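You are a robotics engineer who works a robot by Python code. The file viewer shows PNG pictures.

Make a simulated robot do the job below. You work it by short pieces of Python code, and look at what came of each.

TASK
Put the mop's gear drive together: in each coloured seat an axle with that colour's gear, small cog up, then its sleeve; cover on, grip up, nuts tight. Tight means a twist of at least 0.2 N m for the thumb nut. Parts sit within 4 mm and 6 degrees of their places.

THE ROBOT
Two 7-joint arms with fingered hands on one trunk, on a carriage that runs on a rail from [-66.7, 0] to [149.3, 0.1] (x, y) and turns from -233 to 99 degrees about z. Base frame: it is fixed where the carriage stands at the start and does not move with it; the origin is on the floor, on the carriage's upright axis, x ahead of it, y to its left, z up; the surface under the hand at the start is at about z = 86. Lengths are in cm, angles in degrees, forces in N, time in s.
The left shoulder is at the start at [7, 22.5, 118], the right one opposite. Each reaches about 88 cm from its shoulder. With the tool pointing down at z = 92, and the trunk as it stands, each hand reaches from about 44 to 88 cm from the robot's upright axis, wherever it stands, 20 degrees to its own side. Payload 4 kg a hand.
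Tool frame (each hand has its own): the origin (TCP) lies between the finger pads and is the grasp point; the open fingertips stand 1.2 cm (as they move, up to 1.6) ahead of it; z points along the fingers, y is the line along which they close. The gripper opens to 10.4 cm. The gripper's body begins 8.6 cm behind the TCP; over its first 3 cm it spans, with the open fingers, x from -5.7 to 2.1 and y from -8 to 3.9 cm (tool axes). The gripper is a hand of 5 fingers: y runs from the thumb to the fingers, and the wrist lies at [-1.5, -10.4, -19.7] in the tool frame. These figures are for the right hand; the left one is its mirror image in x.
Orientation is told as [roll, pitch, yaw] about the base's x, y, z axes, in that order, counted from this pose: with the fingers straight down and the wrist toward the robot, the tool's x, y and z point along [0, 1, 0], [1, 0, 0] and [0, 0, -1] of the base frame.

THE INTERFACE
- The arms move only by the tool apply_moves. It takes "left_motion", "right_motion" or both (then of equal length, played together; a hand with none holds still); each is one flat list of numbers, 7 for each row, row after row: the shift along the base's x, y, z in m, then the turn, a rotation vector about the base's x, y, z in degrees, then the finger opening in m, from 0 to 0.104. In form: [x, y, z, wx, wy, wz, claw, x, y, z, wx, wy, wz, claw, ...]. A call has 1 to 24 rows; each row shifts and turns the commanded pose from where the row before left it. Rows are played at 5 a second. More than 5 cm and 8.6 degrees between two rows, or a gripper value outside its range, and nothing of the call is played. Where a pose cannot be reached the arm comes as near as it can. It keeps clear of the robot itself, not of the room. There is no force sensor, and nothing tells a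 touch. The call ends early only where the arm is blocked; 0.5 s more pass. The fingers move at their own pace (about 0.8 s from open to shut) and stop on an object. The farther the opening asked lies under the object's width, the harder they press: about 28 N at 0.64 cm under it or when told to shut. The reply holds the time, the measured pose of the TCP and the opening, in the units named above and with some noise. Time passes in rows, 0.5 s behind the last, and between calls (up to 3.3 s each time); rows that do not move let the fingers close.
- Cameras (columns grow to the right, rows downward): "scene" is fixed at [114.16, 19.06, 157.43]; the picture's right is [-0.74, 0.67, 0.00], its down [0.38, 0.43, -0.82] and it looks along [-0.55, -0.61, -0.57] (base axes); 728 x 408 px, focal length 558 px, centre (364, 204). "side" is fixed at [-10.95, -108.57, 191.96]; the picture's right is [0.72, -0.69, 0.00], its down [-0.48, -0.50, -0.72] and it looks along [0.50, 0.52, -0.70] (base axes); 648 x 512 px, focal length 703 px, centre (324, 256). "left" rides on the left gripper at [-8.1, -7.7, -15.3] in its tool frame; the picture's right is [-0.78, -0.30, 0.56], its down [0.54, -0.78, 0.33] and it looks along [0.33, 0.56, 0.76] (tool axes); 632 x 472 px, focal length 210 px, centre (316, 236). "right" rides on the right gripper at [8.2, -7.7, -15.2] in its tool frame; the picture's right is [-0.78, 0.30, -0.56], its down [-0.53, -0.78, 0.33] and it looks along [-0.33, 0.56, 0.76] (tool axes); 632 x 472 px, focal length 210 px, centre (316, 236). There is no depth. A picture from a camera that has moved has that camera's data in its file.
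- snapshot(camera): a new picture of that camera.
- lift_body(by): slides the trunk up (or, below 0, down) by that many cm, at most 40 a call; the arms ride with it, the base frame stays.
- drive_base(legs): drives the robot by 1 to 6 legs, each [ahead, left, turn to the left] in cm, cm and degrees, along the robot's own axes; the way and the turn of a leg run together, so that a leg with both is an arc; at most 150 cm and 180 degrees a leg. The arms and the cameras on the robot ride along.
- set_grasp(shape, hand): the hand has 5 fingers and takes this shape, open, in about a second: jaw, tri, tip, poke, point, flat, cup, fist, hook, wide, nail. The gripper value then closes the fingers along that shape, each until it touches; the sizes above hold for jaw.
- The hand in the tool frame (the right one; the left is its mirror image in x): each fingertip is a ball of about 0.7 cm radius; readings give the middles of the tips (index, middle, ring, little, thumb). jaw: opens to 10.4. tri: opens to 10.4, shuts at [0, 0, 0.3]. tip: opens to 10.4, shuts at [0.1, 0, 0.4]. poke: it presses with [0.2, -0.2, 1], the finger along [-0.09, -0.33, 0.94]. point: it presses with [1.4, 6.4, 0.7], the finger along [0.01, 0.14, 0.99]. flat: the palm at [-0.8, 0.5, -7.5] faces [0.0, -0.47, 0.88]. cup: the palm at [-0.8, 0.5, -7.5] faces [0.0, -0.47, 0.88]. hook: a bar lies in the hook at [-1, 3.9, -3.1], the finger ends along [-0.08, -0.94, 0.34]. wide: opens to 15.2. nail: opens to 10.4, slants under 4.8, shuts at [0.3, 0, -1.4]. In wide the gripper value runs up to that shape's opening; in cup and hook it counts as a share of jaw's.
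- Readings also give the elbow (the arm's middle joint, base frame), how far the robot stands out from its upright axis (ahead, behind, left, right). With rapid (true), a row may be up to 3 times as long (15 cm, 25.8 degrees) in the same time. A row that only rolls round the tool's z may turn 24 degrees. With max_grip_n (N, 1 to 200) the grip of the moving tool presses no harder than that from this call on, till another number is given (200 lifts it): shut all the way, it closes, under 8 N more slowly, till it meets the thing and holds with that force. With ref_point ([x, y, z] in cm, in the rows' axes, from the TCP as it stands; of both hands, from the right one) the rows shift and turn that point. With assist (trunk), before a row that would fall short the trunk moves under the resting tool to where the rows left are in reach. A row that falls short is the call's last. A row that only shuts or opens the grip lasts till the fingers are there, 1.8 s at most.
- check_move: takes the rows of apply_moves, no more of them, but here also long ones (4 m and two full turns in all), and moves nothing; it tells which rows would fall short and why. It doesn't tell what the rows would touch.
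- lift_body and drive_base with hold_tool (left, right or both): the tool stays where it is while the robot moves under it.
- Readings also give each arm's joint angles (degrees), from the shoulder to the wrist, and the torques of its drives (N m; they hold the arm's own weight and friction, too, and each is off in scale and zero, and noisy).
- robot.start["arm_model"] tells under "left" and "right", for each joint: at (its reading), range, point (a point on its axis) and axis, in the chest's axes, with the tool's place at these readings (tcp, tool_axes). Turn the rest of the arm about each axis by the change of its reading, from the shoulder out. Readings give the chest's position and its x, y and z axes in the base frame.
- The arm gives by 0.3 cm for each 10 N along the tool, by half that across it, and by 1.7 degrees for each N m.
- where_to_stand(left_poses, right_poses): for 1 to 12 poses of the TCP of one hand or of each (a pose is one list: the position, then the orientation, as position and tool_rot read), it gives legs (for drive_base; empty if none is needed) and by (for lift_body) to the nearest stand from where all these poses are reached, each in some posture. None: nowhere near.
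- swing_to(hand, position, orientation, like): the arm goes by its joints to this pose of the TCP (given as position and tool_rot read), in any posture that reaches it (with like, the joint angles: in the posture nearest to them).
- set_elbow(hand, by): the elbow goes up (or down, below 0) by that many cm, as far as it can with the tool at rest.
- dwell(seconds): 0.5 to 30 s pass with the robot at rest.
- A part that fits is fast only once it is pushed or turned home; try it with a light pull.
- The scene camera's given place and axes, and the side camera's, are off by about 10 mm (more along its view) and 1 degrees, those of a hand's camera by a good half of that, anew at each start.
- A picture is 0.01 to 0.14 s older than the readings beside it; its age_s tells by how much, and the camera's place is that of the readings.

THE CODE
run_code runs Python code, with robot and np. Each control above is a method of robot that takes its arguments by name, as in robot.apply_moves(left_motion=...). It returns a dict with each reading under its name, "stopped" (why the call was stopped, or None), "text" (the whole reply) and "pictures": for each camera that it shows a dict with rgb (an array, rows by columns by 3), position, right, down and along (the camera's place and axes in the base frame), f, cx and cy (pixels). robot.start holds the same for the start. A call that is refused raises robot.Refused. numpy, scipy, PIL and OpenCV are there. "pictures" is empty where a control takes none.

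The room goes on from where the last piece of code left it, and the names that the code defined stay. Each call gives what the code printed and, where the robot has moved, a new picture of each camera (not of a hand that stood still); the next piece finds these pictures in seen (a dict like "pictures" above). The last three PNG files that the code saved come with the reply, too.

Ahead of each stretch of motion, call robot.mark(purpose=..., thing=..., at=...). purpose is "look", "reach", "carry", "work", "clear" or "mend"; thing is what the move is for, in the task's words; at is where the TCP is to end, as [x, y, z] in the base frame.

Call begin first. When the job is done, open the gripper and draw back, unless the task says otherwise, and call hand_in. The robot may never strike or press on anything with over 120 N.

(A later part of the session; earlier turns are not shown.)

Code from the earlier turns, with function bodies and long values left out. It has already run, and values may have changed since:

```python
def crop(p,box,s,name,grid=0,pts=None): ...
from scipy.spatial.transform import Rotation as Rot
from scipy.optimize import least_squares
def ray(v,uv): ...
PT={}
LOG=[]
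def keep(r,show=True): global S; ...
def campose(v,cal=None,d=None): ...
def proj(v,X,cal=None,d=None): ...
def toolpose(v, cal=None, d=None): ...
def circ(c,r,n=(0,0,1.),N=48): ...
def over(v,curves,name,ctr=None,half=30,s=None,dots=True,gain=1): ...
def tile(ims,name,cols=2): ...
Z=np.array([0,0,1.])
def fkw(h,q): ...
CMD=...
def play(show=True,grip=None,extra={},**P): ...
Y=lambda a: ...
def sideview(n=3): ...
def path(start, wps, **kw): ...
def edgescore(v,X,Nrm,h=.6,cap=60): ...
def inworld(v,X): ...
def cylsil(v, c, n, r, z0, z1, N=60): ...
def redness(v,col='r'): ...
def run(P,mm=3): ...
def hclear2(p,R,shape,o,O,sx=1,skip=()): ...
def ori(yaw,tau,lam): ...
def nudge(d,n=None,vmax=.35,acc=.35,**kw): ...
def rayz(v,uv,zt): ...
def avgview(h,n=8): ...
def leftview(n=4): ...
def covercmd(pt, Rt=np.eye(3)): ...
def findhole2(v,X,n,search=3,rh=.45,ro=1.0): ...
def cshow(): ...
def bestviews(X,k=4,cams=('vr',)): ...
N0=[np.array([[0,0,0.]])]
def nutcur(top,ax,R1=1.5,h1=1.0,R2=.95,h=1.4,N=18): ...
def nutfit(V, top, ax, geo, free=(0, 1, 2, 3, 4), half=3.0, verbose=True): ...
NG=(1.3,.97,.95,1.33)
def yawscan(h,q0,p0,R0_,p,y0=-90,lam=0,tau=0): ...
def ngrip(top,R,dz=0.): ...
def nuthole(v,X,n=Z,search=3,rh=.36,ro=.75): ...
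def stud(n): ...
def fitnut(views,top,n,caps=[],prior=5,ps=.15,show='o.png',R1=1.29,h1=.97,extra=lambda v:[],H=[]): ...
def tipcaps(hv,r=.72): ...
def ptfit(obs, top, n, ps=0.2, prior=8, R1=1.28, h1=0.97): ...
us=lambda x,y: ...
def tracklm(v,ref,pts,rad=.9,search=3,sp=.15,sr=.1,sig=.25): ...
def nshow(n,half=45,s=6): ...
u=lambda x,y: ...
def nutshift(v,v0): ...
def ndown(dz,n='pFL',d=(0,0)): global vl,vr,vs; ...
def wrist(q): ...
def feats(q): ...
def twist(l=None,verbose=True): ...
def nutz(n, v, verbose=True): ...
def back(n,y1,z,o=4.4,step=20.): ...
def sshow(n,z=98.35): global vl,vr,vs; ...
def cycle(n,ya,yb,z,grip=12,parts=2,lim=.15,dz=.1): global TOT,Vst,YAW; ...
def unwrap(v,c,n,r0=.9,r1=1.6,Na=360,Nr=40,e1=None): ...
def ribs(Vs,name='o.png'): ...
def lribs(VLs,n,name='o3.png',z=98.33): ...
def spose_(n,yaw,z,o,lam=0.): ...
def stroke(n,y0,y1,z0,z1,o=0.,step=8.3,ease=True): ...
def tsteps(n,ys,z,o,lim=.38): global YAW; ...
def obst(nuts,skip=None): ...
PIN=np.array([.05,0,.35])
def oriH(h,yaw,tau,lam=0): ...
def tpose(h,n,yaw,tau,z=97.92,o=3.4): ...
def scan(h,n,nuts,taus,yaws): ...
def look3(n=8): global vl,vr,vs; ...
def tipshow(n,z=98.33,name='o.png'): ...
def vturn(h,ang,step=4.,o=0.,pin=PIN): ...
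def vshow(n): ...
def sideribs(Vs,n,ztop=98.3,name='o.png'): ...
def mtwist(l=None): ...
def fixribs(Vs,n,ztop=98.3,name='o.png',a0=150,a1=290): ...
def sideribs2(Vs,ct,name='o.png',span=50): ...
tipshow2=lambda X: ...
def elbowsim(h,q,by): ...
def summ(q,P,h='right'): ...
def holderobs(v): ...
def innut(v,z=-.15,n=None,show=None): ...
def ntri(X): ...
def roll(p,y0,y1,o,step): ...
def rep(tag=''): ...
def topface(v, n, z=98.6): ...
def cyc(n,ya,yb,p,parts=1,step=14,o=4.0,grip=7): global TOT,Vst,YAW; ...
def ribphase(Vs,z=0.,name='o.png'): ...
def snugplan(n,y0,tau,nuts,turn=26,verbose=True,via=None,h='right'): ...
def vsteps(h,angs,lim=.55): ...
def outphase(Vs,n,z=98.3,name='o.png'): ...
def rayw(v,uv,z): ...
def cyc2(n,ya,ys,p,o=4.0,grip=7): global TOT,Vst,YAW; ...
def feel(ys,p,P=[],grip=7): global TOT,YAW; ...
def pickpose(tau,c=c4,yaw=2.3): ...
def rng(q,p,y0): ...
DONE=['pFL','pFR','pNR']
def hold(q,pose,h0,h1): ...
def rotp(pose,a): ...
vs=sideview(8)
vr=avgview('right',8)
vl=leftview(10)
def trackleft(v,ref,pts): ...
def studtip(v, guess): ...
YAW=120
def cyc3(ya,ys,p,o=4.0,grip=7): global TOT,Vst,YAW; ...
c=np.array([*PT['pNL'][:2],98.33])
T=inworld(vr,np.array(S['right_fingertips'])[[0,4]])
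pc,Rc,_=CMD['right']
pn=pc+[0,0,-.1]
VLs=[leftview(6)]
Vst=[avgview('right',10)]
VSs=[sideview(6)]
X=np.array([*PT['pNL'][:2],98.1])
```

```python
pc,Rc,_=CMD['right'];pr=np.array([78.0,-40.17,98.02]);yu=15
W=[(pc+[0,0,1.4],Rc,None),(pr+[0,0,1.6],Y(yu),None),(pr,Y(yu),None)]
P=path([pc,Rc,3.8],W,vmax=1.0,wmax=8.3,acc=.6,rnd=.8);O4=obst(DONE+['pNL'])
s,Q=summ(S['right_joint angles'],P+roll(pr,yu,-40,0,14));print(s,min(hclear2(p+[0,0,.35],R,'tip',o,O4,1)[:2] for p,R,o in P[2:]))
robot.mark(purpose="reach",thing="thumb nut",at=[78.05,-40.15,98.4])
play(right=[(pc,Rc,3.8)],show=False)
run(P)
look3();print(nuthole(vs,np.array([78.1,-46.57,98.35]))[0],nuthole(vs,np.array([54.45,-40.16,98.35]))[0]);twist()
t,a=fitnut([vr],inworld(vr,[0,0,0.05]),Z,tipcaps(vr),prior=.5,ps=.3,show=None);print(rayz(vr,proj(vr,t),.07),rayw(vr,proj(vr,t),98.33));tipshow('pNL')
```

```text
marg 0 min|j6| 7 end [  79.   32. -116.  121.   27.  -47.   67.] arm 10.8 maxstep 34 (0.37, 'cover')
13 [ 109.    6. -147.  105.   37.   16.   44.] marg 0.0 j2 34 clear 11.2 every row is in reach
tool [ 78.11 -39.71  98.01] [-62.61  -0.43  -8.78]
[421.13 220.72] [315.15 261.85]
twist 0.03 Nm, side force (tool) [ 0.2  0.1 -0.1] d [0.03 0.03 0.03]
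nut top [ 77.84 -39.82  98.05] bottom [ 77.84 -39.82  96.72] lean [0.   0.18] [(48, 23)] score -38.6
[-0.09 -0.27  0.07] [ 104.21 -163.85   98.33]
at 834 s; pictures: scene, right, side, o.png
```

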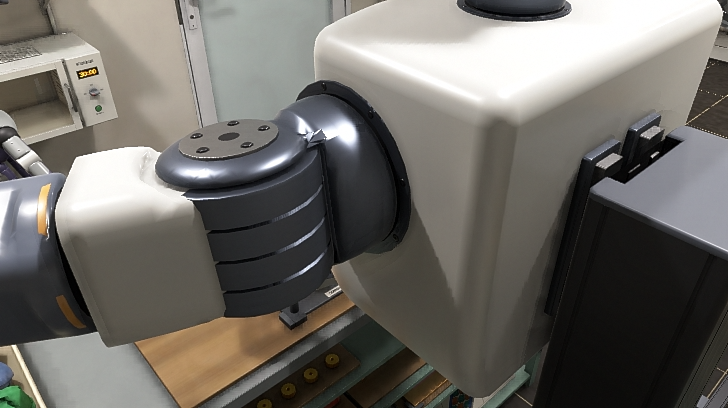

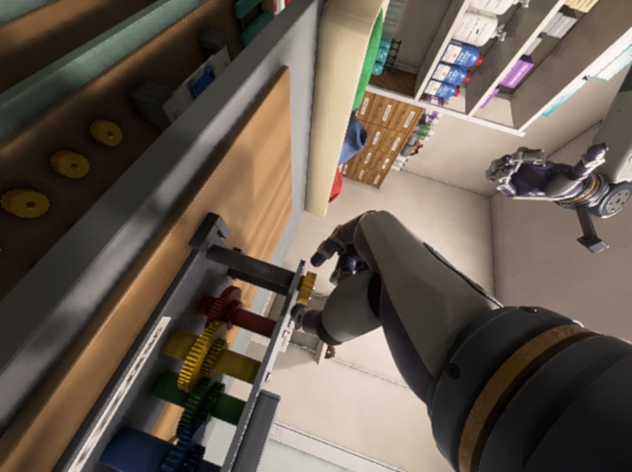

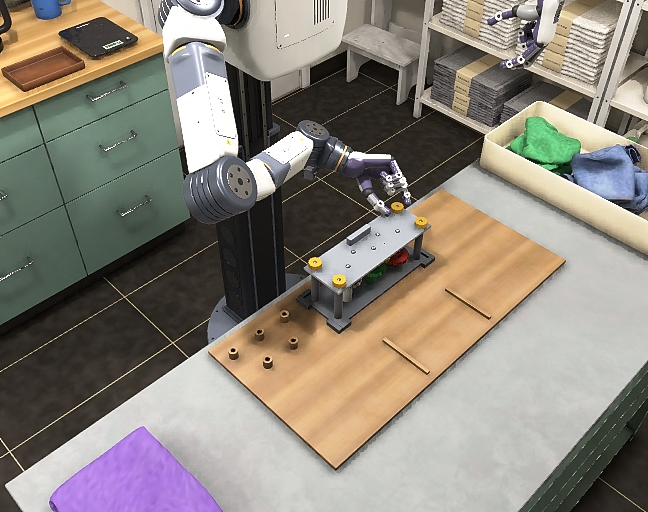

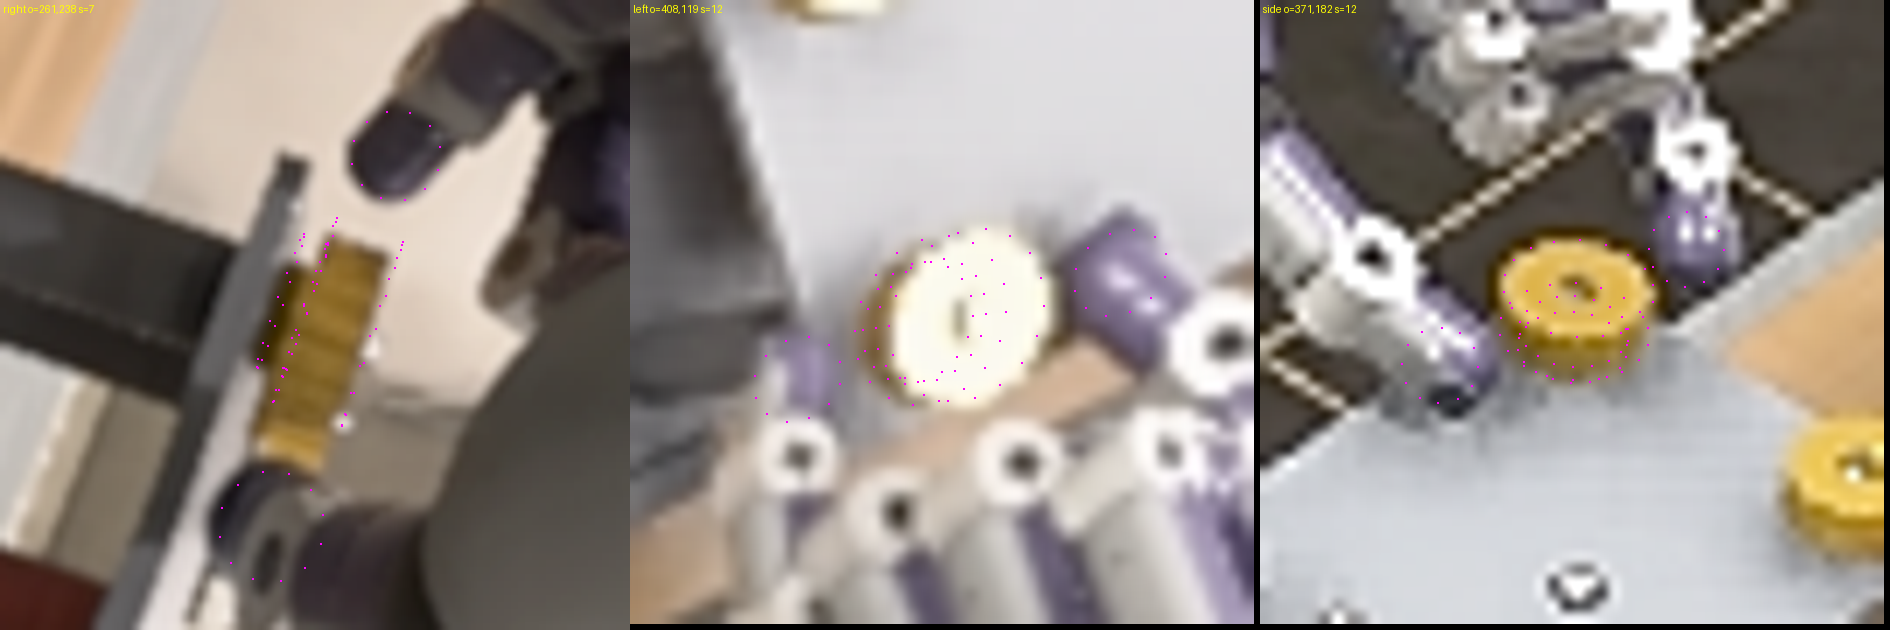

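```python
pc,Rc,_=CMD['right']
for yu in(-10,-25,-35,-45):
    W=[(pc+[0,0,1.4],Rc,None),(pr+[0,0,1.6],Y(yu),None),(pr,Y(yu),None)]
    P=path([pc,Rc,3.8],W,vmax=1.0,wmax=8.3,acc=.6,rnd=.8)
    s,Q=summ(S['right_joint angles'],P+roll(pr,yu,yu-45,0,14));print(yu,len(P),s,min(hclear2(p+[0,0,.35],R,'tip',o,O4,1)[:2] for p,R,o in P[2:]))
```

```text
-10 12 marg 16 min|j6| 29 end [ 60.  33. -98. 123.  22. -67.  67.] arm 10.8 maxstep 16 (0.37, 'cover')
-25 13 marg 16 min|j6| 44 end [ 52.  30. -91. 123.  16. -81.  75.] arm 10.7 maxstep 13 (0.37, 'cover')
-35 13 marg 16 min|j6| 53 end [ 47.  26. -87. 122.  12. -90.  80.] arm 10.7 maxstep 11 (0.37, 'cover')
-45 13 marg 16 min|j6| 62 end [ 42.  23. -83. 121.   8. -99.  85.] arm 10.7 maxstep 10 (0.31, 'cover')
at 834 s; pictures: none, as the robot has not moved
```

```python
yu=-25;W=[(pc+[0,0,1.4],Rc,None),(pr+[0,0,1.6],Y(yu),None),(pr,Y(yu),None)]
P=path([pc,Rc,3.8],W,vmax=1.0,wmax=8.3,acc=.6,rnd=.8);run(P)
look3();twist()
t,a=fitnut([vr],inworld(vr,[0,0,0.05]),Z,tipcaps(vr),prior=.5,ps=.3,show=None);print(rayz(vr,proj(vr,t),.07),rayw(vr,proj(vr,t),98.33));tipshow('pNL')
```

```text
13 [  67.   37. -101.  118.   44.  -44.   30.] marg 15.8 j2 37 clear 10.8 every row is in reach
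t 837.2 right pos [ 77.96 -40.31  98.49] err [-0.04 -0.14  0.47] rot [0.7, 0.1, -25.1] rerr [ 0.68 -0.21 -0.1 ] open 3.95 
  tips [[0.02, 2.64, 0.35], [-0.89, -0.43, -4.68], [-2.51, -0.7, -5.48], [-3.59, -0.8, -6.14], [-0.02, -2.86, 0.27]] 
  q [67.6, 37.4, -100.5, 117.7, 45.6, -43.8, 29.1] tau [14.63, 0.71, 6.07, 2.43, -0.04, 0.59, 0.09]
tool [ 77.88 -40.24  98.26] [  0.47   0.09 -25.09]
twist 0.00 Nm, side force (tool) [-0.4  0.4 -0.2] d [-0.09  0.05 -0.01]
nut top [ 77.93 -40.18  98.05] bottom [ 77.93 -40.18  96.72] lean [ 0.09 -0.08] [(48, 22)] score -71.8
[ 0.14 -0.04  0.07] [ 77.88 -40.01  98.33]
at 837 s; pictures: scene, right, side, o.png
```

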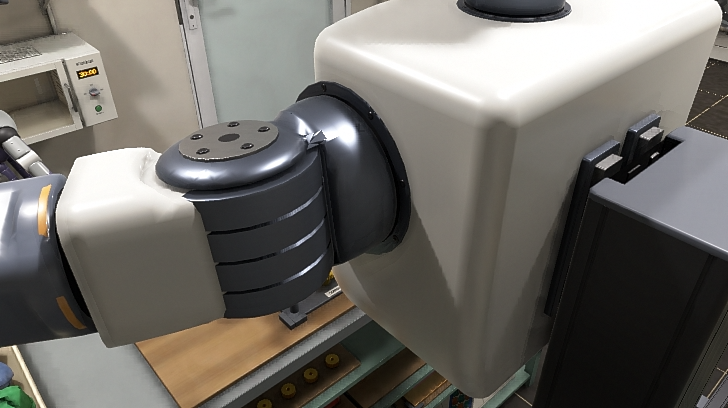

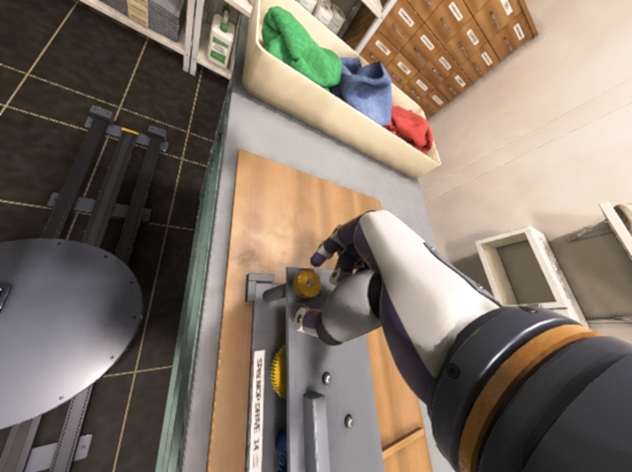

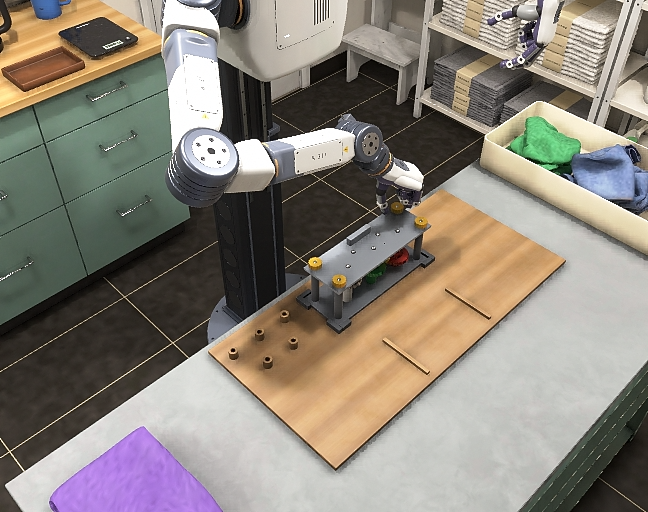

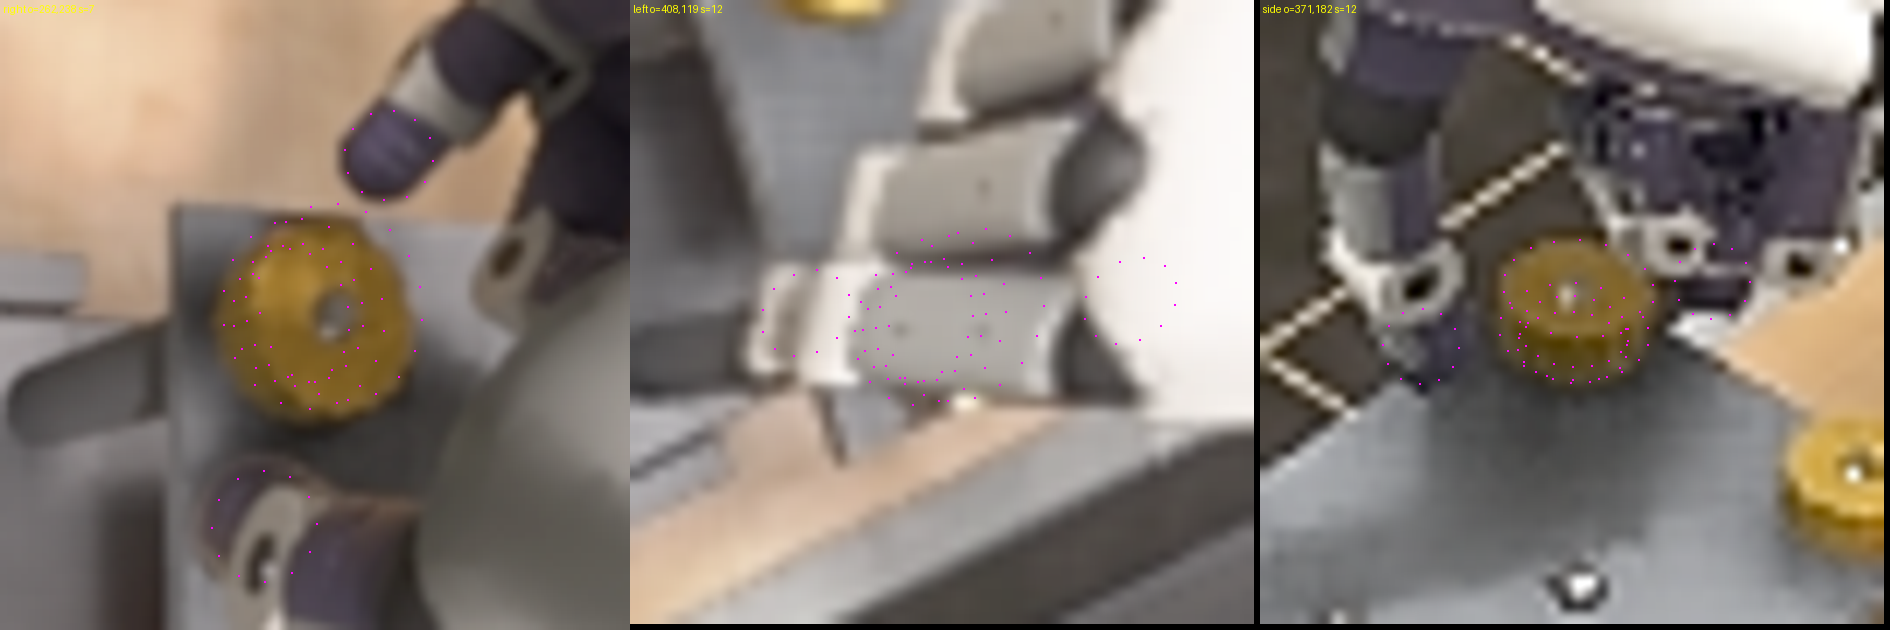

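```python
robot.mark(purpose="work",thing="thumb nut",at=[78.07,-40.15,98.35])
pu=pr+[.08,.08,-.05]
def ustep(p,da,n,goal=.27):
    global YAW
    for k in range(n):
        play(right=[(p,Y(YAW-da),0.)],show=False);YAW-=da;m,f=rep('yaw %d'%YAW);Ms.append(m);T=np.array(S['right_fingertips'])[[0,4]]
        Vst.append(avgview('right',6));VSs.append(sideview(4))
        if abs(T[:,0].mean())>.25 or np.abs(T[:,0]).max()>.5 or np.linalg.norm(f)>4.5 or S['right_opening']<1.3 or T[0,1]-T[1,1]<3.1: print('slip sign');break
        if len(Ms)>1 and np.mean(Ms[-2:])>=goal: print('goal');break
play(right=[(pu,Y(yu),3.8),(pu,Y(yu),0.)],show=False,grip=16);YAW=yu;rep('closed');Ms=[];Vst=[avgview('right',6)];VSs=[sideview(4)]
ustep(pu,5,6)
ribphase(Vst)
```

```text
closed t 838.7 pos [78.05, -40.08, 98.37] q [67, 37, -100, 118, 45, -44, 30] [[0.1, 1.52, 0.37], [-0.08, -1.8, 0.31]] 2.25 twist 0.02 Nm, side force (tool) [-0.1  0.6 -0.3] d [-0.06  0.1   0.02]
yaw -30 t 839.5 pos [78.04, -40.11, 98.36] q [65, 37, -98, 119, 40, -48, 36] [[0.2, 1.61, 0.36], [-0.06, -1.77, 0.36]] 2.05 twist 0.10 Nm, side force (tool) [-1.   0.3 -0.1] d [-0.16 -0.12  0.04]
yaw -35 t 840.2 pos [78.08, -40.05, 98.37] q [63, 37, -97, 120, 36, -52, 42] [[0.2, 1.61, 0.36], [-0.13, -1.79, 0.26]] 2.07 twist 0.06 Nm, side force (tool) [-0.9  0.1  0. ] d [-0.14 -0.16  0.01]
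yaw -40 t 840.8 pos [78.26, -40.0, 98.41] q [60, 36, -95, 121, 32, -56, 48] [[0.02, 1.6, 0.29], [0.21, -1.69, 0.29]] 2.1 twist 0.12 Nm, side force (tool) [-3.9 -0.6  0.6] d [-0.45 -0.82 -0.07]
yaw -45 t 841.5 pos [78.26, -39.98, 98.36] q [59, 36, -95, 122, 28, -59, 53] [[-0.03, 1.58, 0.39], [0.12, -1.59, 0.13]] 2.02 twist 0.16 Nm, side force (tool) [-4.6 -0.1  0.4] d [-0.57 -0.94 -0.05]
slip sign
-5.5(0.045) -8.4(0.047) centre -0.00 -0.12 phase -6.9
-2.2(0.068) -5.8(0.046) centre -0.00 -0.04 phase -3.6
4.5(0.052) -4.0(0.050) centre -0.00 -0.00 phase 0.5
6.6(0.062) 0.7(0.031) centre -0.28 -0.00 phase 4.9
10.4(0.061) 7.4(0.044) centre -0.40 0.04 phase 9.1
at 842 s; pictures: scene, right, side, o.png
```

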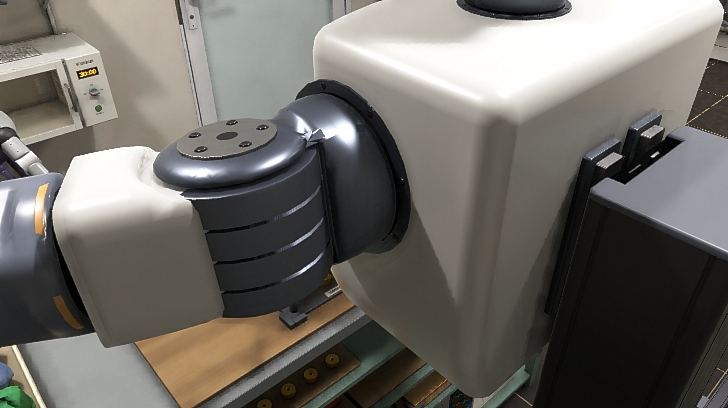

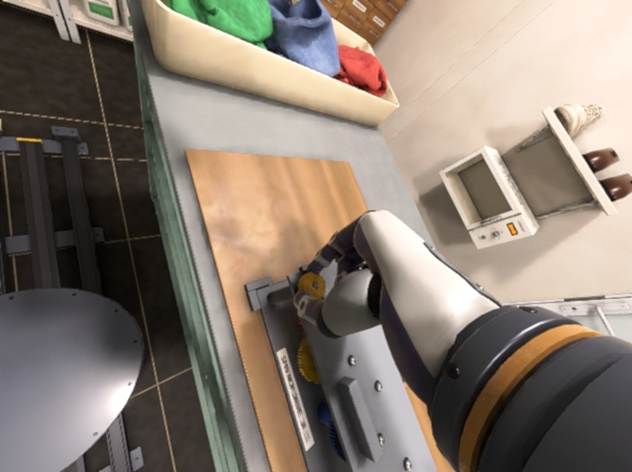

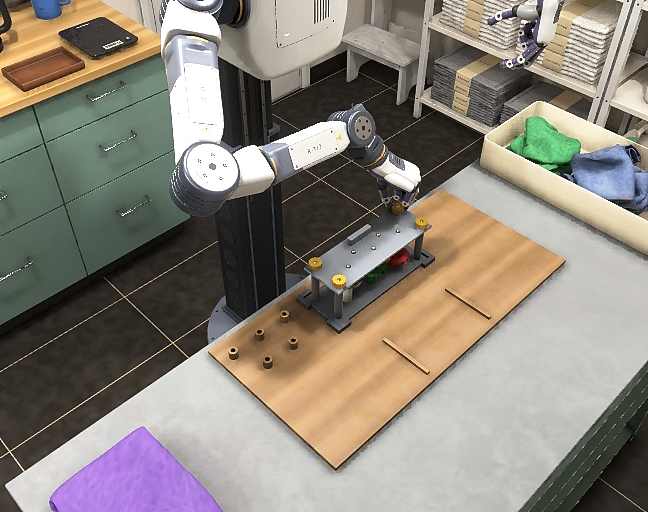

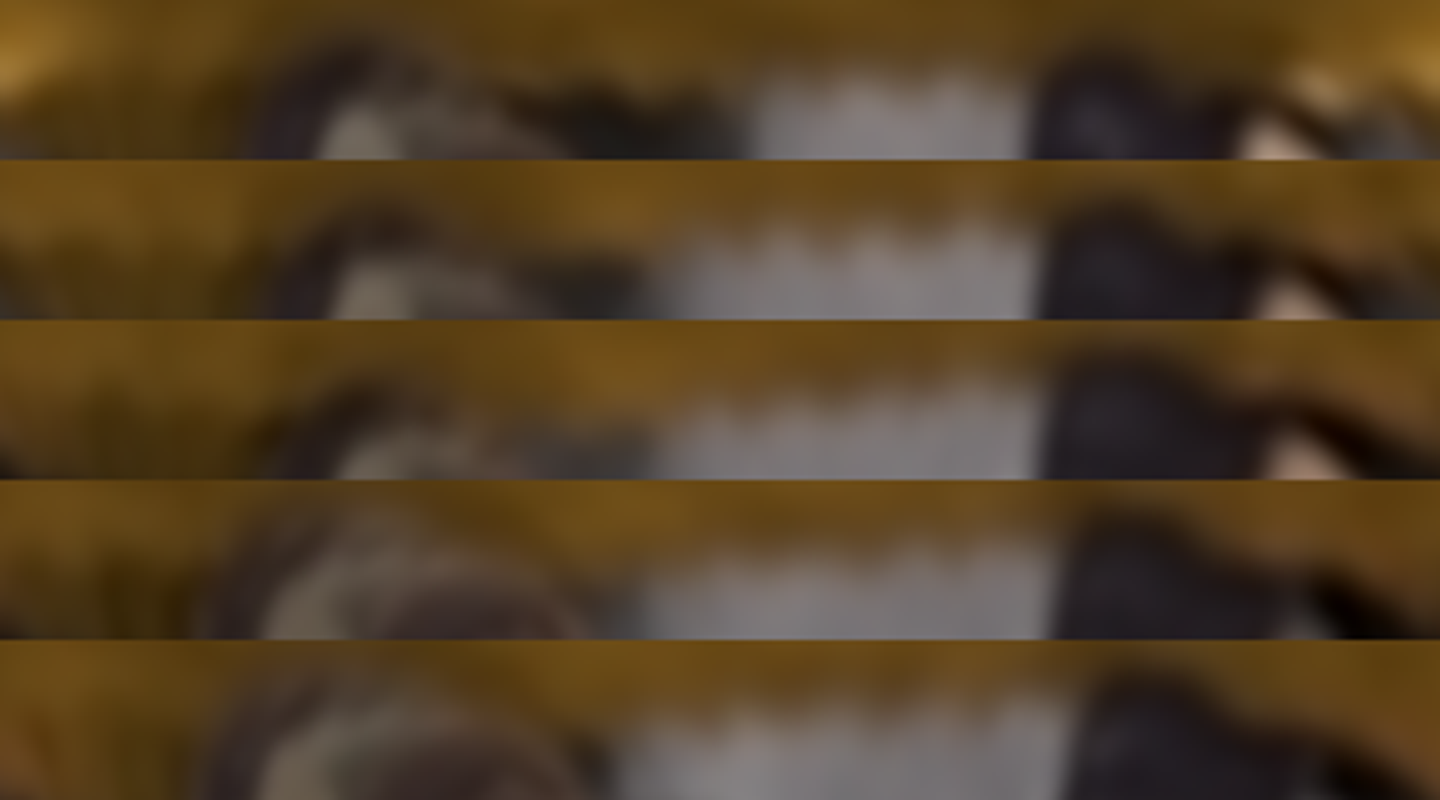

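```python
pc,Rc,_=CMD['right'];play(right=[(pc,Rc,3.5)],show=False,grip=11);rep('open')
va=avgview('right',10);va['tp'],va['tR']=toolpose(va)
t,a=fitnut([va],inworld(va,[0,0,0.05]),Z,tipcaps(va),prior=.5,ps=.3,show=None);e=rayz(va,proj(va,t),.05);print(e)
def phase2(v,z=.03,c0=None):
    # nut angle (clockwise, mod 22.5) from the ribs' outline in the hand camera, centre fitted first
    v['tp'],v['tR']=toolpose(v);n=-v['tR'][:,2];best=None;c0=np.zeros(2)
    for st_,rg in((.06,.54),(.015,.06)):
        for dx in np.arange(-rg,rg+.001,st_)+c0[0]:
            for dy in np.arange(-rg,rg+.001,st_)+c0[1]:
                c=inworld(v,[dx,dy,z]);X,U,near=cylsil(v,c,n,1.25,0,-.97,N=64);k=np.abs(U@v['tR'][:,0])>.45;s=edgescore(redness(v,'y'),X[k],U[k],h=.9,cap=80).mean()
                if best is None or s>best[0]: best=(s,c,dx,dy)
        c0=np.array(best[2:])
    I=unwrap(v,best[1],n,e1=np.array([0,1.,0])-n*n[1]);return I,c0
```

```text
open t 842.9 pos [78.13, -40.11, 98.35] q [59, 36, -94, 122, 28, -59, 53] [[0.03, 2.47, 0.47], [-0.01, -2.48, 0.23]] 3.64 twist 0.04 Nm, side force (tool) [ 0.2  0.  -0. ] d [0.02 0.03 0.04]
nut top [ 77.97 -40.35  98.11] bottom [ 77.97 -40.34  96.78] lean [-0.   -0.14] [(48, 22)] score -65.1
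[-0.13 -0.04  0.05]
at 843 s; pictures: scene, right, side
```

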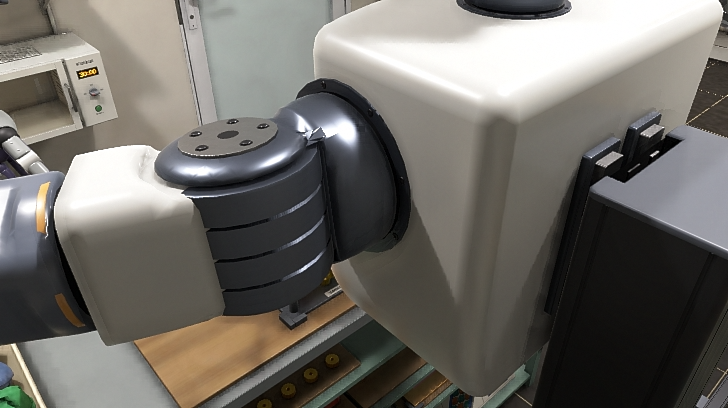

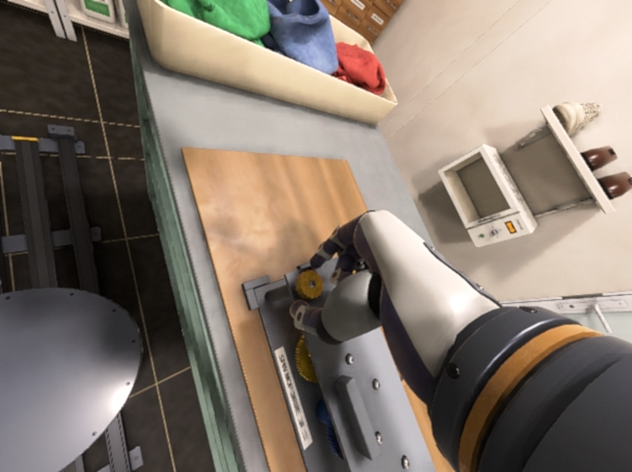

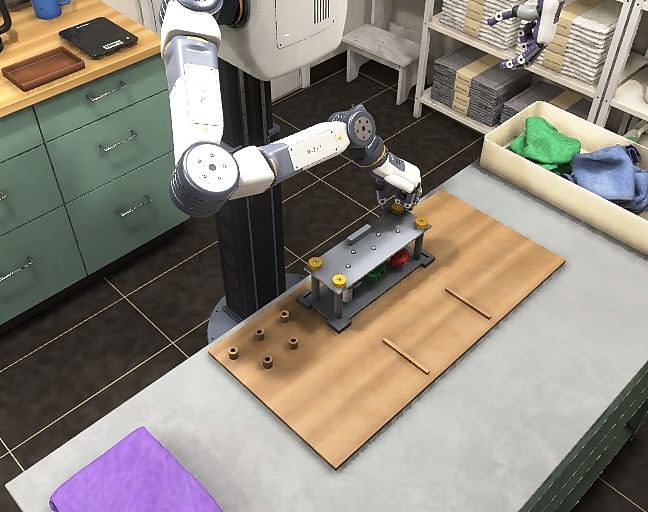

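```python
import cv2
def relrot(v1,v0,far=True):
    # small rotation of the right hand camera between two pictures, from the far room; in tool axes, degrees
    g0=cv2.cvtColor(v0['rgb'],cv2.COLOR_RGB2GRAY);g1=cv2.cvtColor(v1['rgb'],cv2.COLOR_RGB2GRAY)
    m=np.full(g0.shape,255,np.uint8);cv2.fillPoly(m,[np.array([(280,300),(305,235),(365,195),(410,205),(520,290),(632,325),(632,472),(420,472),(400,370),(300,360)])],0)
    p0=cv2.goodFeaturesToTrack(g0,600,.004,5,mask=m);p1,st,er=cv2.calcOpticalFlowPyrLK(g0,g1,p0,None,winSize=(13,13),maxLevel=2,criteria=(3,50,.002));k=st.ravel()==1;p0=p0[k,0]+.5;p1=p1[k,0]+.5
    D=np.array([ray(v0,u)[1] for u in p0]);D/=np.linalg.norm(D,axis=1)[:,None];t=campose(v0)[1]
    s=np.where(D[:,2]<-.05,(87.5-t[2])/np.minimum(D[:,2],-.05),250);X=t+D*s[:,None];on=(X[:,1]<-31.5)&(X[:,1]>-100)&(X[:,0]<135)
    s=np.where(on,s,np.where(D[:,2]<-.3,np.minimum(-t[2]/np.minimum(D[:,2],-.05),250),250));X=t+D*s[:,None]
    near=(X[:,0]>45)&(X[:,0]<90)&(X[:,1]>-58)&(X[:,1]<-33)&on;X=X[~near];p1=p1[~near]
    d0=v0.get('d',np.zeros(6));r=least_squares(lambda e:(proj(v0,X,None,d0+e)-p1).ravel(),np.zeros(6),loss='soft_l1',f_scale=.15)
    pa,Ra=toolpose(v0,d=d0);pb,Rb=toolpose(v0,d=d0+r.x)
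    return (pb-pa)@Ra,np.degrees(Rot.from_matrix(Ra.T@Rb).as_rotvec()),len(X),np.median(np.abs(r.fun))
dp,dr,n_,res=relrot(Vst[-1],va);rh=np.array([.066,.46,.886]);print(dp,dr,n_,res,'about the wrist line',dr@rh,'about j7',dr@(wrist(S['right_joint angles'])[1][2]@wrist(S['right_joint angles'])[0]))
print([ (l['right_joint angles'],l['right_joint torques']) for l in LOG[-2:]])
```

```text
[ 0.32  0.01 -0.01] [-0.05  0.17 -0.37] 514 0.2007598843796643 about the wrist line -0.2527395183217409 about j7 -0.19389447000812485
[([59.0, 35.6, -94.6, 121.8, 28.1, -59.1, 53.3], [15.71, 3.99, 6.82, 1.22, -0.73, -0.55, 0.05]), ([59.1, 35.7, -94.5, 121.8, 28.1, -59.3, 53.4], [14.07, 0.42, 5.8, 3.32, -0.14, 0.41, 0.14])]
at 843 s; pictures: none, as the robot has not moved
```

```python
pu=np.array([77.95,-40.23,97.96])
play(right=[(pu,Y(YAW),3.5),(pu,Y(YAW),0.)],show=False,grip=11);rep('closed');Ms=[];Vst=[va,avgview('right',8)];VSs=[sideview(4)];VLs=[leftview(6)]
for k in range(2):
    play(right=[(pu,Y(YAW-10),0.),(pu,Y(YAW-20),0.)],show=False);YAW-=20;m,f=rep('yaw %d'%YAW);T=np.array(S['right_fingertips'])[[0,4]]
    Vst.append(avgview('right',8));VSs.append(sideview(4));VLs.append(leftview(6))
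    if abs(T[:,0].mean())>.25 or np.linalg.norm(f)>4 or T[0,1]-T[1,1]<3.15: print('slip sign');break
ribphase(Vst)
```

```text
closed t 844.6 pos [77.96, -40.24, 98.29] q [59, 36, -94, 122, 28, -59, 53] [[0.17, 1.64, 0.43], [0.18, -1.79, 0.13]] 2.28 twist 0.02 Nm, side force (tool) [ 0.3 -0.3  0.1] d [0.08 0.   0.02]
yaw -65 t 845.6 pos [78.2, -40.22, 98.37] q [53, 31, -91, 123, 18, -77, 72] [[0.09, 1.65, 0.38], [-0.41, -1.8, 0.21]] 2.21 twist 0.03 Nm, side force (tool) [-1.3 -0.5  0.4] d [ 0.03 -0.35 -0.04]
yaw -85 t 846.5 pos [77.72, -40.58, 98.4] q [49, 25, -88, 122, 13, -94, 87] [[0.14, 1.55, 0.36], [-0.3, -1.85, 0.16]] 2.17 twist 0.05 Nm, side force (tool) [ 3.  -0.2 -0.1] d [0.05 0.63 0.15]
9.5(0.070) 10.9(0.017) centre -0.08 -0.04 phase 9.8
-10.9(0.090) 10.5(0.017) centre 0.20 -0.04 phase -11.1
7.3(0.121) 9.4(0.041) centre -0.04 -0.12 phase 7.8
4.4(0.107) 5.1(0.030) centre 0.40 -0.16 phase 4.5
at 847 s; pictures: scene, right, side, o.png
```

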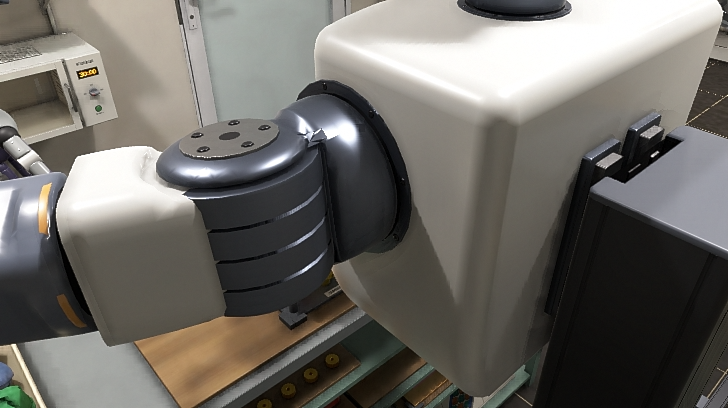

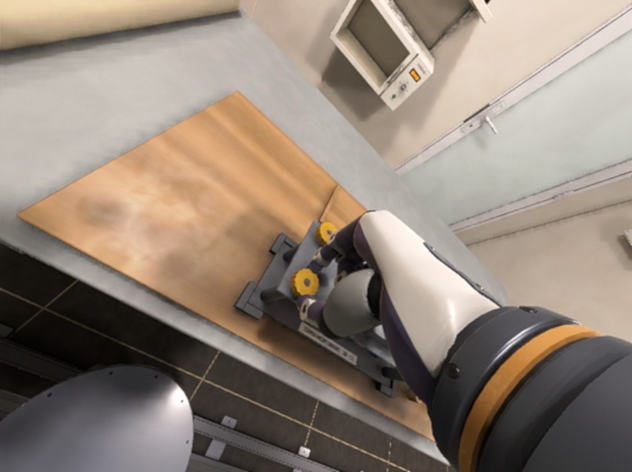

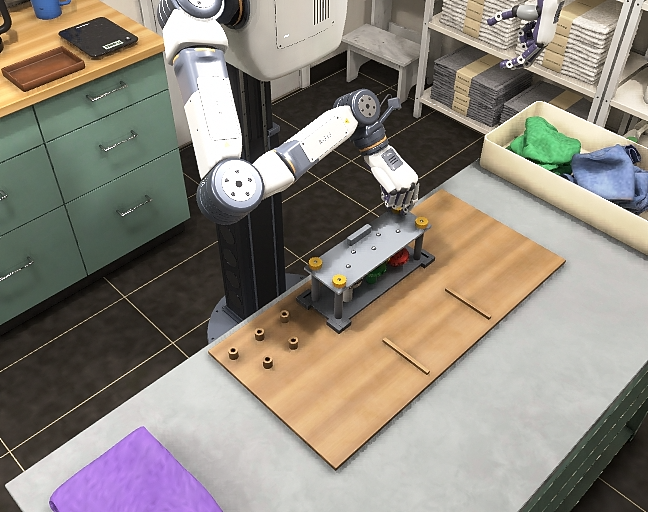

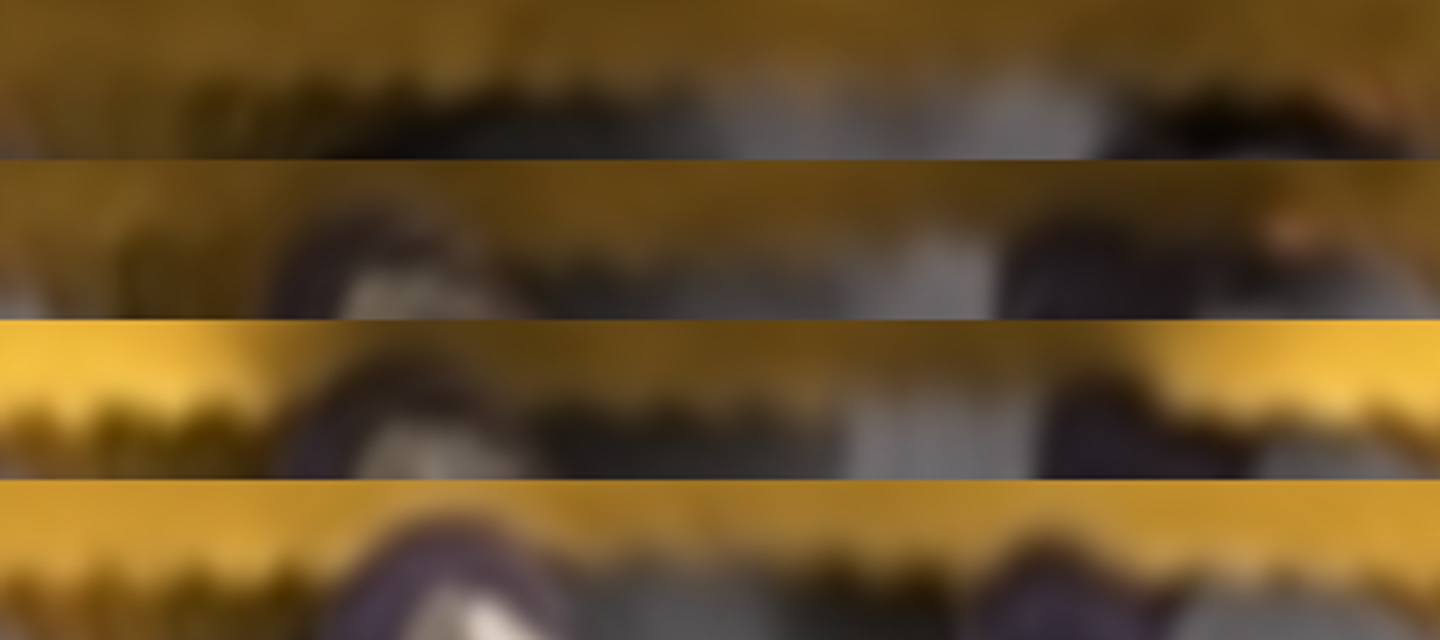

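```python
U=[twist(l,False)[0] for l in LOG if l['time_s']>380 and l.get('right_opening',0)>3.4];print('unloaded twist readings: n %d mean %.3f sd %.3f'%(len(U),np.mean(U),np.std(U)))
vb=Vst[-1];Vd=[]
for k in range(3):
    keep(robot.dwell(seconds=.6),False);rep('dwell');Vd.append(avgview('right',8));dp,dr,n_,res=relrot(Vd[-1],vb);print('   hand moved',dp.round(3),dr.round(3))
ribphase([vb]+Vd)
```

```text
unloaded twist readings: n 36 mean 0.020 sd 0.033
dwell t 847.1 pos [77.68, -40.58, 98.39] q [49, 25, -88, 122, 13, -94, 87] [[0.07, 1.51, 0.27], [-0.3, -1.85, 0.16]] 2.17 twist 0.11 Nm, side force (tool) [ 3.8 -0.6  0. ] d [0.14 0.78 0.22]
   hand moved [-0.01  0.   -0.01] [-0.01 -0.07 -0.04]
dwell t 847.7 pos [77.68, -40.59, 98.39] q [49, 25, -88, 122, 13, -94, 87] [[0.07, 1.51, 0.27], [-0.3, -1.85, 0.16]] 2.17 twist 0.12 Nm, side force (tool) [ 3.7 -0.5 -0. ] d [0.12 0.76 0.23]
   hand moved [-0.02  0.   -0.01] [ 0.   -0.05 -0.04]
dwell t 848.3 pos [77.68, -40.59, 98.39] q [49, 25, -88, 122, 13, -94, 87] [[0.07, 1.51, 0.27], [-0.3, -1.85, 0.16]] 2.17 twist 0.14 Nm, side force (tool) [ 3.7 -0.5 -0. ] d [0.11 0.75 0.24]
   hand moved [-0.02  0.    0.01] [ 0.   -0.04 -0.04]
4.4(0.107) 5.1(0.030) centre 0.40 -0.16 phase 4.5
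4.0(0.088) 6.4(0.037) centre 0.40 -0.16 phase 4.7
4.1(0.090) 6.5(0.026) centre 0.40 -0.16 phase 4.6
3.9(0.088) 6.2(0.030) centre 0.40 -0.16 phase 4.5
at 848 s; pictures: scene, side, o.png
```

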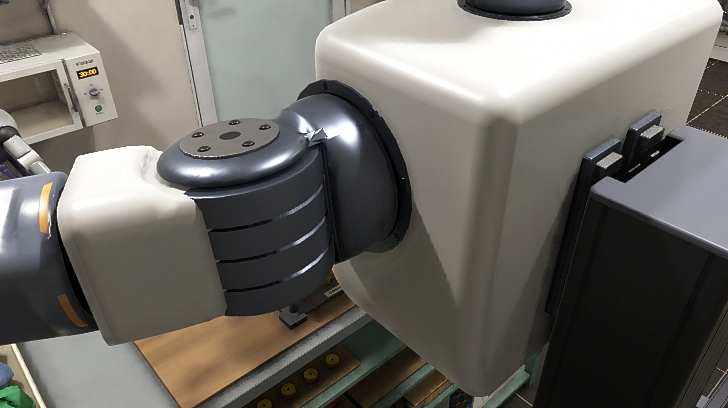

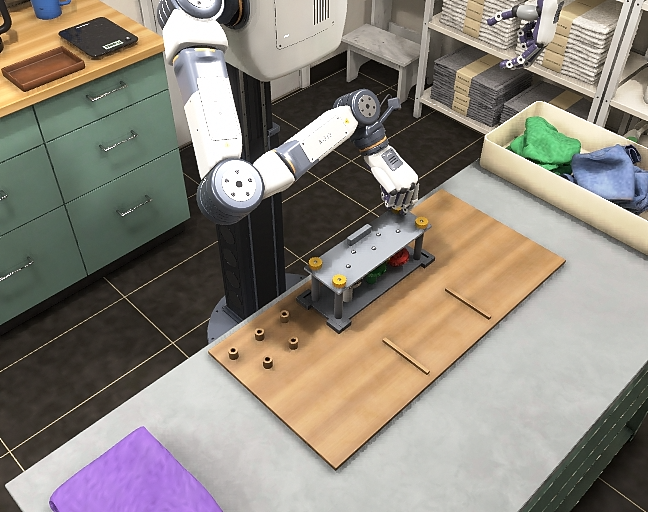

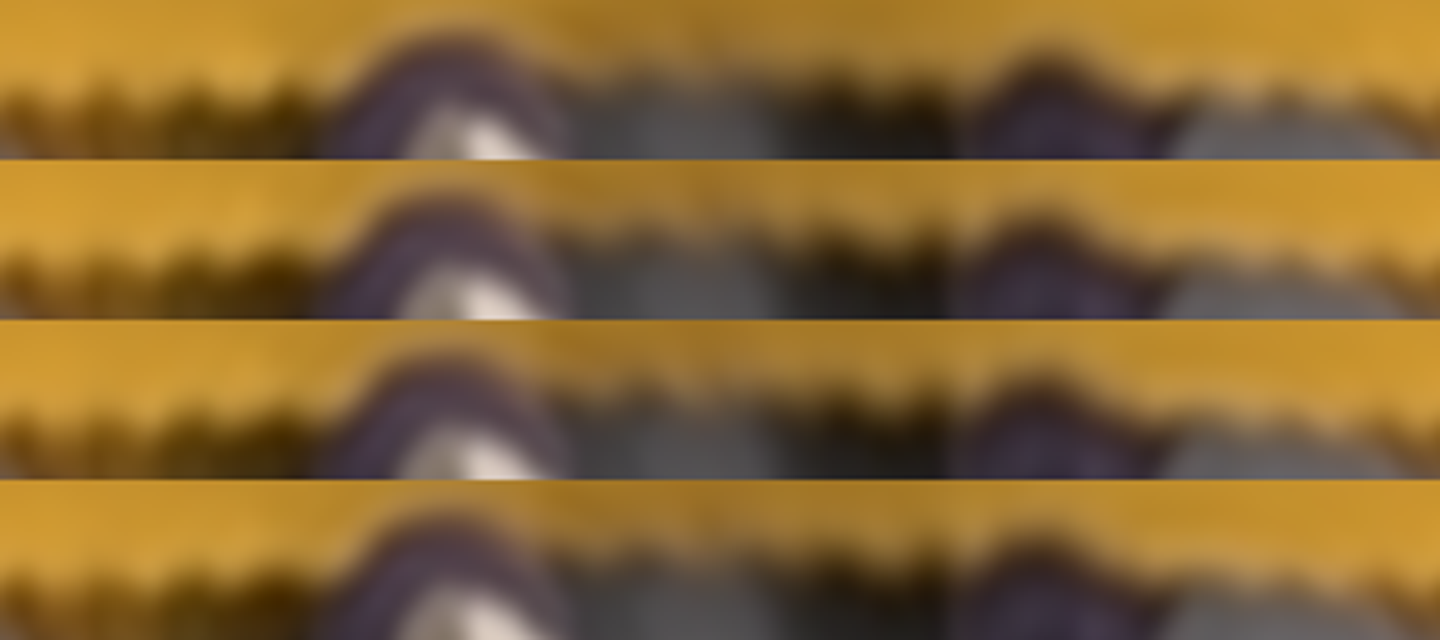

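```python
PSI4=(85-4.5)%22.5;print('nut 4 rib angle now',PSI4)
for tau in(-75,-80,-85):
  for y0 in(10,3,-5):
    P=snugplan('pNL',y0,tau,DONE,turn=36);g=tpose('right','pNL',y0,tau);print('   cam',(g[0]+g[1]@[8.2,-7.7,-15.2]).round(1),hclear2(g[0],g[1],'tip',2.0,obst(DONE,'pNL'),1)[:3])
```

```text
nut 4 rib angle now 13.0
pNL 10 -75 19 marg 0 min|j6| 75 end [  54.   11. -127.  112.  -33. -106.   33.] arm 11.0 maxstep 5 path clear (0.68, 'pNLn') work clear (0.42, 'cover') elbow [ 45. -37. 126.]
   cam [ 67.5 -24.6  94.1] (0.2, 'cover', [0.1, 1.9, 0.1])
pNL 3 -75 18 marg 0 min|j6| 85 end [  54.    6. -126.  109.  -28. -112.   35.] arm 10.9 maxstep 5 path clear (0.68, 'pNLn') work clear (0.44, 'cover') elbow [ 48. -38. 125.]
   cam [ 69.5 -23.4  94.1] (0.21, 'cover', [0.1, 1.9, 0.1])
pNL -5 -75 17 marg 0 min|j6| 94 end [  53.    2. -124.  104.  -23. -115.   37.] arm 10.6 maxstep 5 path clear (0.68, 'pNLn') work clear (0.43, 'cover') elbow [ 51. -38. 124.]
   cam [ 71.9 -22.4  94.1] (0.21, 'cover', [0.0, 1.8, 0.4])
pNL 10 -80 19 marg 0 min|j6| 78 end [  51.   10. -127.  109.  -39. -106.   29.] arm 10.6 maxstep 5 path clear (0.66, 'pNLn') work clear (0.34, 'cover') elbow [ 45. -37. 124.]
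   cam [ 67.6 -25.   92.6] (0.18, 'cover', [0.1, 1.9, 0.1])
pNL 3 -80 18 marg 0 min|j6| 87 end [  52.    6. -126.  106.  -33. -113.   31.] arm 10.2 maxstep 5 path clear (0.68, 'pNLn') work clear (0.35, 'cover') elbow [ 48. -37. 123.]
   cam [ 69.5 -23.8  92.6] (0.19, 'cover', [0.1, 1.9, 0.1])
pNL -5 -80 18 marg 0 min|j6| 94 end [  50.    2. -123.  101.  -29. -115.   32.] arm 9.8 maxstep 5 path clear (0.68, 'pNLn') work clear (0.35, 'cover') elbow [ 52. -38. 123.]
   cam [ 71.9 -22.8  92.6] (0.2, 'cover', [0.1, 1.9, 0.1])
pNL 10 -85 19 marg 0 min|j6| 81 end [  49.   10. -127.  106.  -44. -107.   26.] arm 10.0 maxstep 6 path clear (0.63, 'pNLn') work clear (0.19, 'cover') elbow [ 45. -36. 123.]
   cam [ 67.7 -25.5  91.2] (0.17, 'cover', [0.1, 1.9, 0.1])
pNL 3 -85 19 marg 0 min|j6| 90 end [  49.    5. -126.  102.  -38. -114.   27.] arm 9.6 maxstep 6 path clear (0.67, 'pNLn') work clear (0.2, 'cover') elbow [ 48. -37. 122.]
   cam [ 69.5 -24.4  91.2] (0.17, 'cover', [0.1, 1.9, 0.1])
pNL -5 -85 18 marg 0 min|j6| 94 end [  47.    2. -122.   98.  -36. -115.   27.] arm 9.3 maxstep 6 path clear (0.68, 'pNLn') work clear (0.25, 'cover') elbow [ 52. -37. 121.]
   cam [ 71.8 -23.3  91.2] (0.18, 'cover', [0.1, 1.9, 0.1])
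at 848 s; pictures: none, as the robot has not moved
```

```python
print(S['right_elbow']);pc,Rc,_=CMD['right'];offL=np.array([0.02,-.06,.38])
def layplan(n,q,start,y0,tau,via,turn,nuts,hover=1.0,z=97.9):
    R=ori(y0,tau,0);g=np.array([*PT[n][:2],z])-R@PINL-offL
    W=[(start[0]+[0,0,1.6],start[1],None)]+[(g+[0,0,2.2],ori(*v,0),None) for v in via]+[(g+[0,0,2.0],R,None),(g+[0,0,hover],R,None)]
    P=path([start[0],start[1],3.6],W,vmax=1.0,wmax=8.3,acc=.6,rnd=.8)
    T=[(np.array([*PT[n][:2],z])-ori(y,tau,0)@PINL-offL,ori(y,tau,0),0) for y in np.linspace(y0,y0-turn,7)];s,Q=summ(q,P+T)
    print(y0,tau,via,len(P),s,min(hclear2(p+offL,R,'tip',o,obst(nuts+[n]),1)[:2] for p,R,o in P[1:]),min(hclear2(p+offL,R,'tip',2.,obst(nuts,n),1,skip=(0,1,2,18,19,20))[:2] for p,R,o in T),'q at start of work',Q[-7].round(),'elbow',fkw('right',Q[-7])[2][3].round())
    return P
PINL=np.array([.03,-.1,.30])
for by in(0,-6,-10):
    q=elbowsim('right',S['right_joint angles'],by) if by else S['right_joint angles']
    for y0,via in((8,[(-30,-25)]),(8,[(-10,-30)]),(0,[(-25,-25)])):
        print(by,end=' ');layplan('pNL',q,CMD['right'],y0,-80,via,40,DONE)
```

```text
[43.03, -30.9, 115.96]
0 8 -80 [(-30, -25)] 20 marg 10 min|j6| 70 end [  42.   12. -116.  105.  -45. -105.   22.] arm 9.7 maxstep 9 (0.59, 'pNLn') (0.27, 'cover') q at start of work [  61.   28. -136.  115.  -61.  -70.   37.] elbow [ 41. -33. 121.]
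0 8 -80 [(-10, -30)] 20 marg 15 min|j6| 56 end [  36.   15. -109.  105.  -51.  -99.   17.] arm 10.9 maxstep 12 (0.59, 'pNLn') (0.27, 'cover') q at start of work [  54.   33. -127.  115.  -64.  -63.   33.] elbow [ 39. -30. 119.]
0 0 -80 [(-25, -25)] 19 marg 4 min|j6| 68 end [  41.    8. -114.  101.  -42. -111.   22.] arm 9.1 maxstep 10 (0.59, 'pNLn') (0.26, 'cover') q at start of work [  58.   24. -134.  115.  -55.  -79.   33.] elbow [ 43. -33. 119.]
-6 8 -80 [(-30, -25)] 20 marg 15 min|j6| 54 end [  27.   17. -100.  105.  -58.  -92.   12.] arm 11.0 maxstep 9 (0.59, 'pNLn') (0.27, 'cover') q at start of work [  44.   38. -114.  115.  -68.  -54.   28.] elbow [ 36. -26. 116.]
-6 8 -80 [(-10, -30)] 20 marg 15 min|j6| 47 end [ 20.  17. -92. 105. -63. -86.   8.] arm 11.0 maxstep 13 (0.59, 'pNLn') (0.27, 'cover') q at start of work [  35.   40. -104.  115.  -70.  -47.   25.] elbow [ 35. -22. 115.]
-6 0 -80 [(-25, -25)] 19 marg 15 min|j6| 64 end [ 26.  12. -98. 101. -57. -99.  12.] arm 11.0 maxstep 10 (0.59, 'pNLn') (0.26, 'cover') q at start of work [  42.   34. -114.  115.  -63.  -64.   23.] elbow [ 39. -26. 115.]
-10 8 -80 [(-30, -25)] 20 marg 15 min|j6| 41 end [ 14.  17. -86. 105. -67. -80.   6.] arm 11.0 maxstep 11 (0.59, 'pNLn') (0.27, 'cover') q at start of work [ 28.  41. -95. 115. -71. -41.  22.] elbow [ 35. -20. 113.]
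-10 8 -80 [(-10, -30)] 20 marg 15 min|j6| 34 end [  5.  16. -76. 105. -72. -72.   2.] arm 11.0 maxstep 15 (0.59, 'pNLn') (0.27, 'cover') q at start of work [ 18.  41. -83. 115. -72. -34.  18.] elbow [ 35. -16. 112.]
-10 0 -80 [(-25, -25)] 19 marg 15 min|j6| 52 end [ 14.  12. -85. 101. -67. -88.   6.] arm 11.0 maxstep 11 (0.59, 'pNLn') (0.26, 'cover') q at start of work [ 27.  37. -96. 115. -67. -52.  17.] elbow [ 37. -20. 112.]
at 848 s; pictures: none, as the robot has not moved
```

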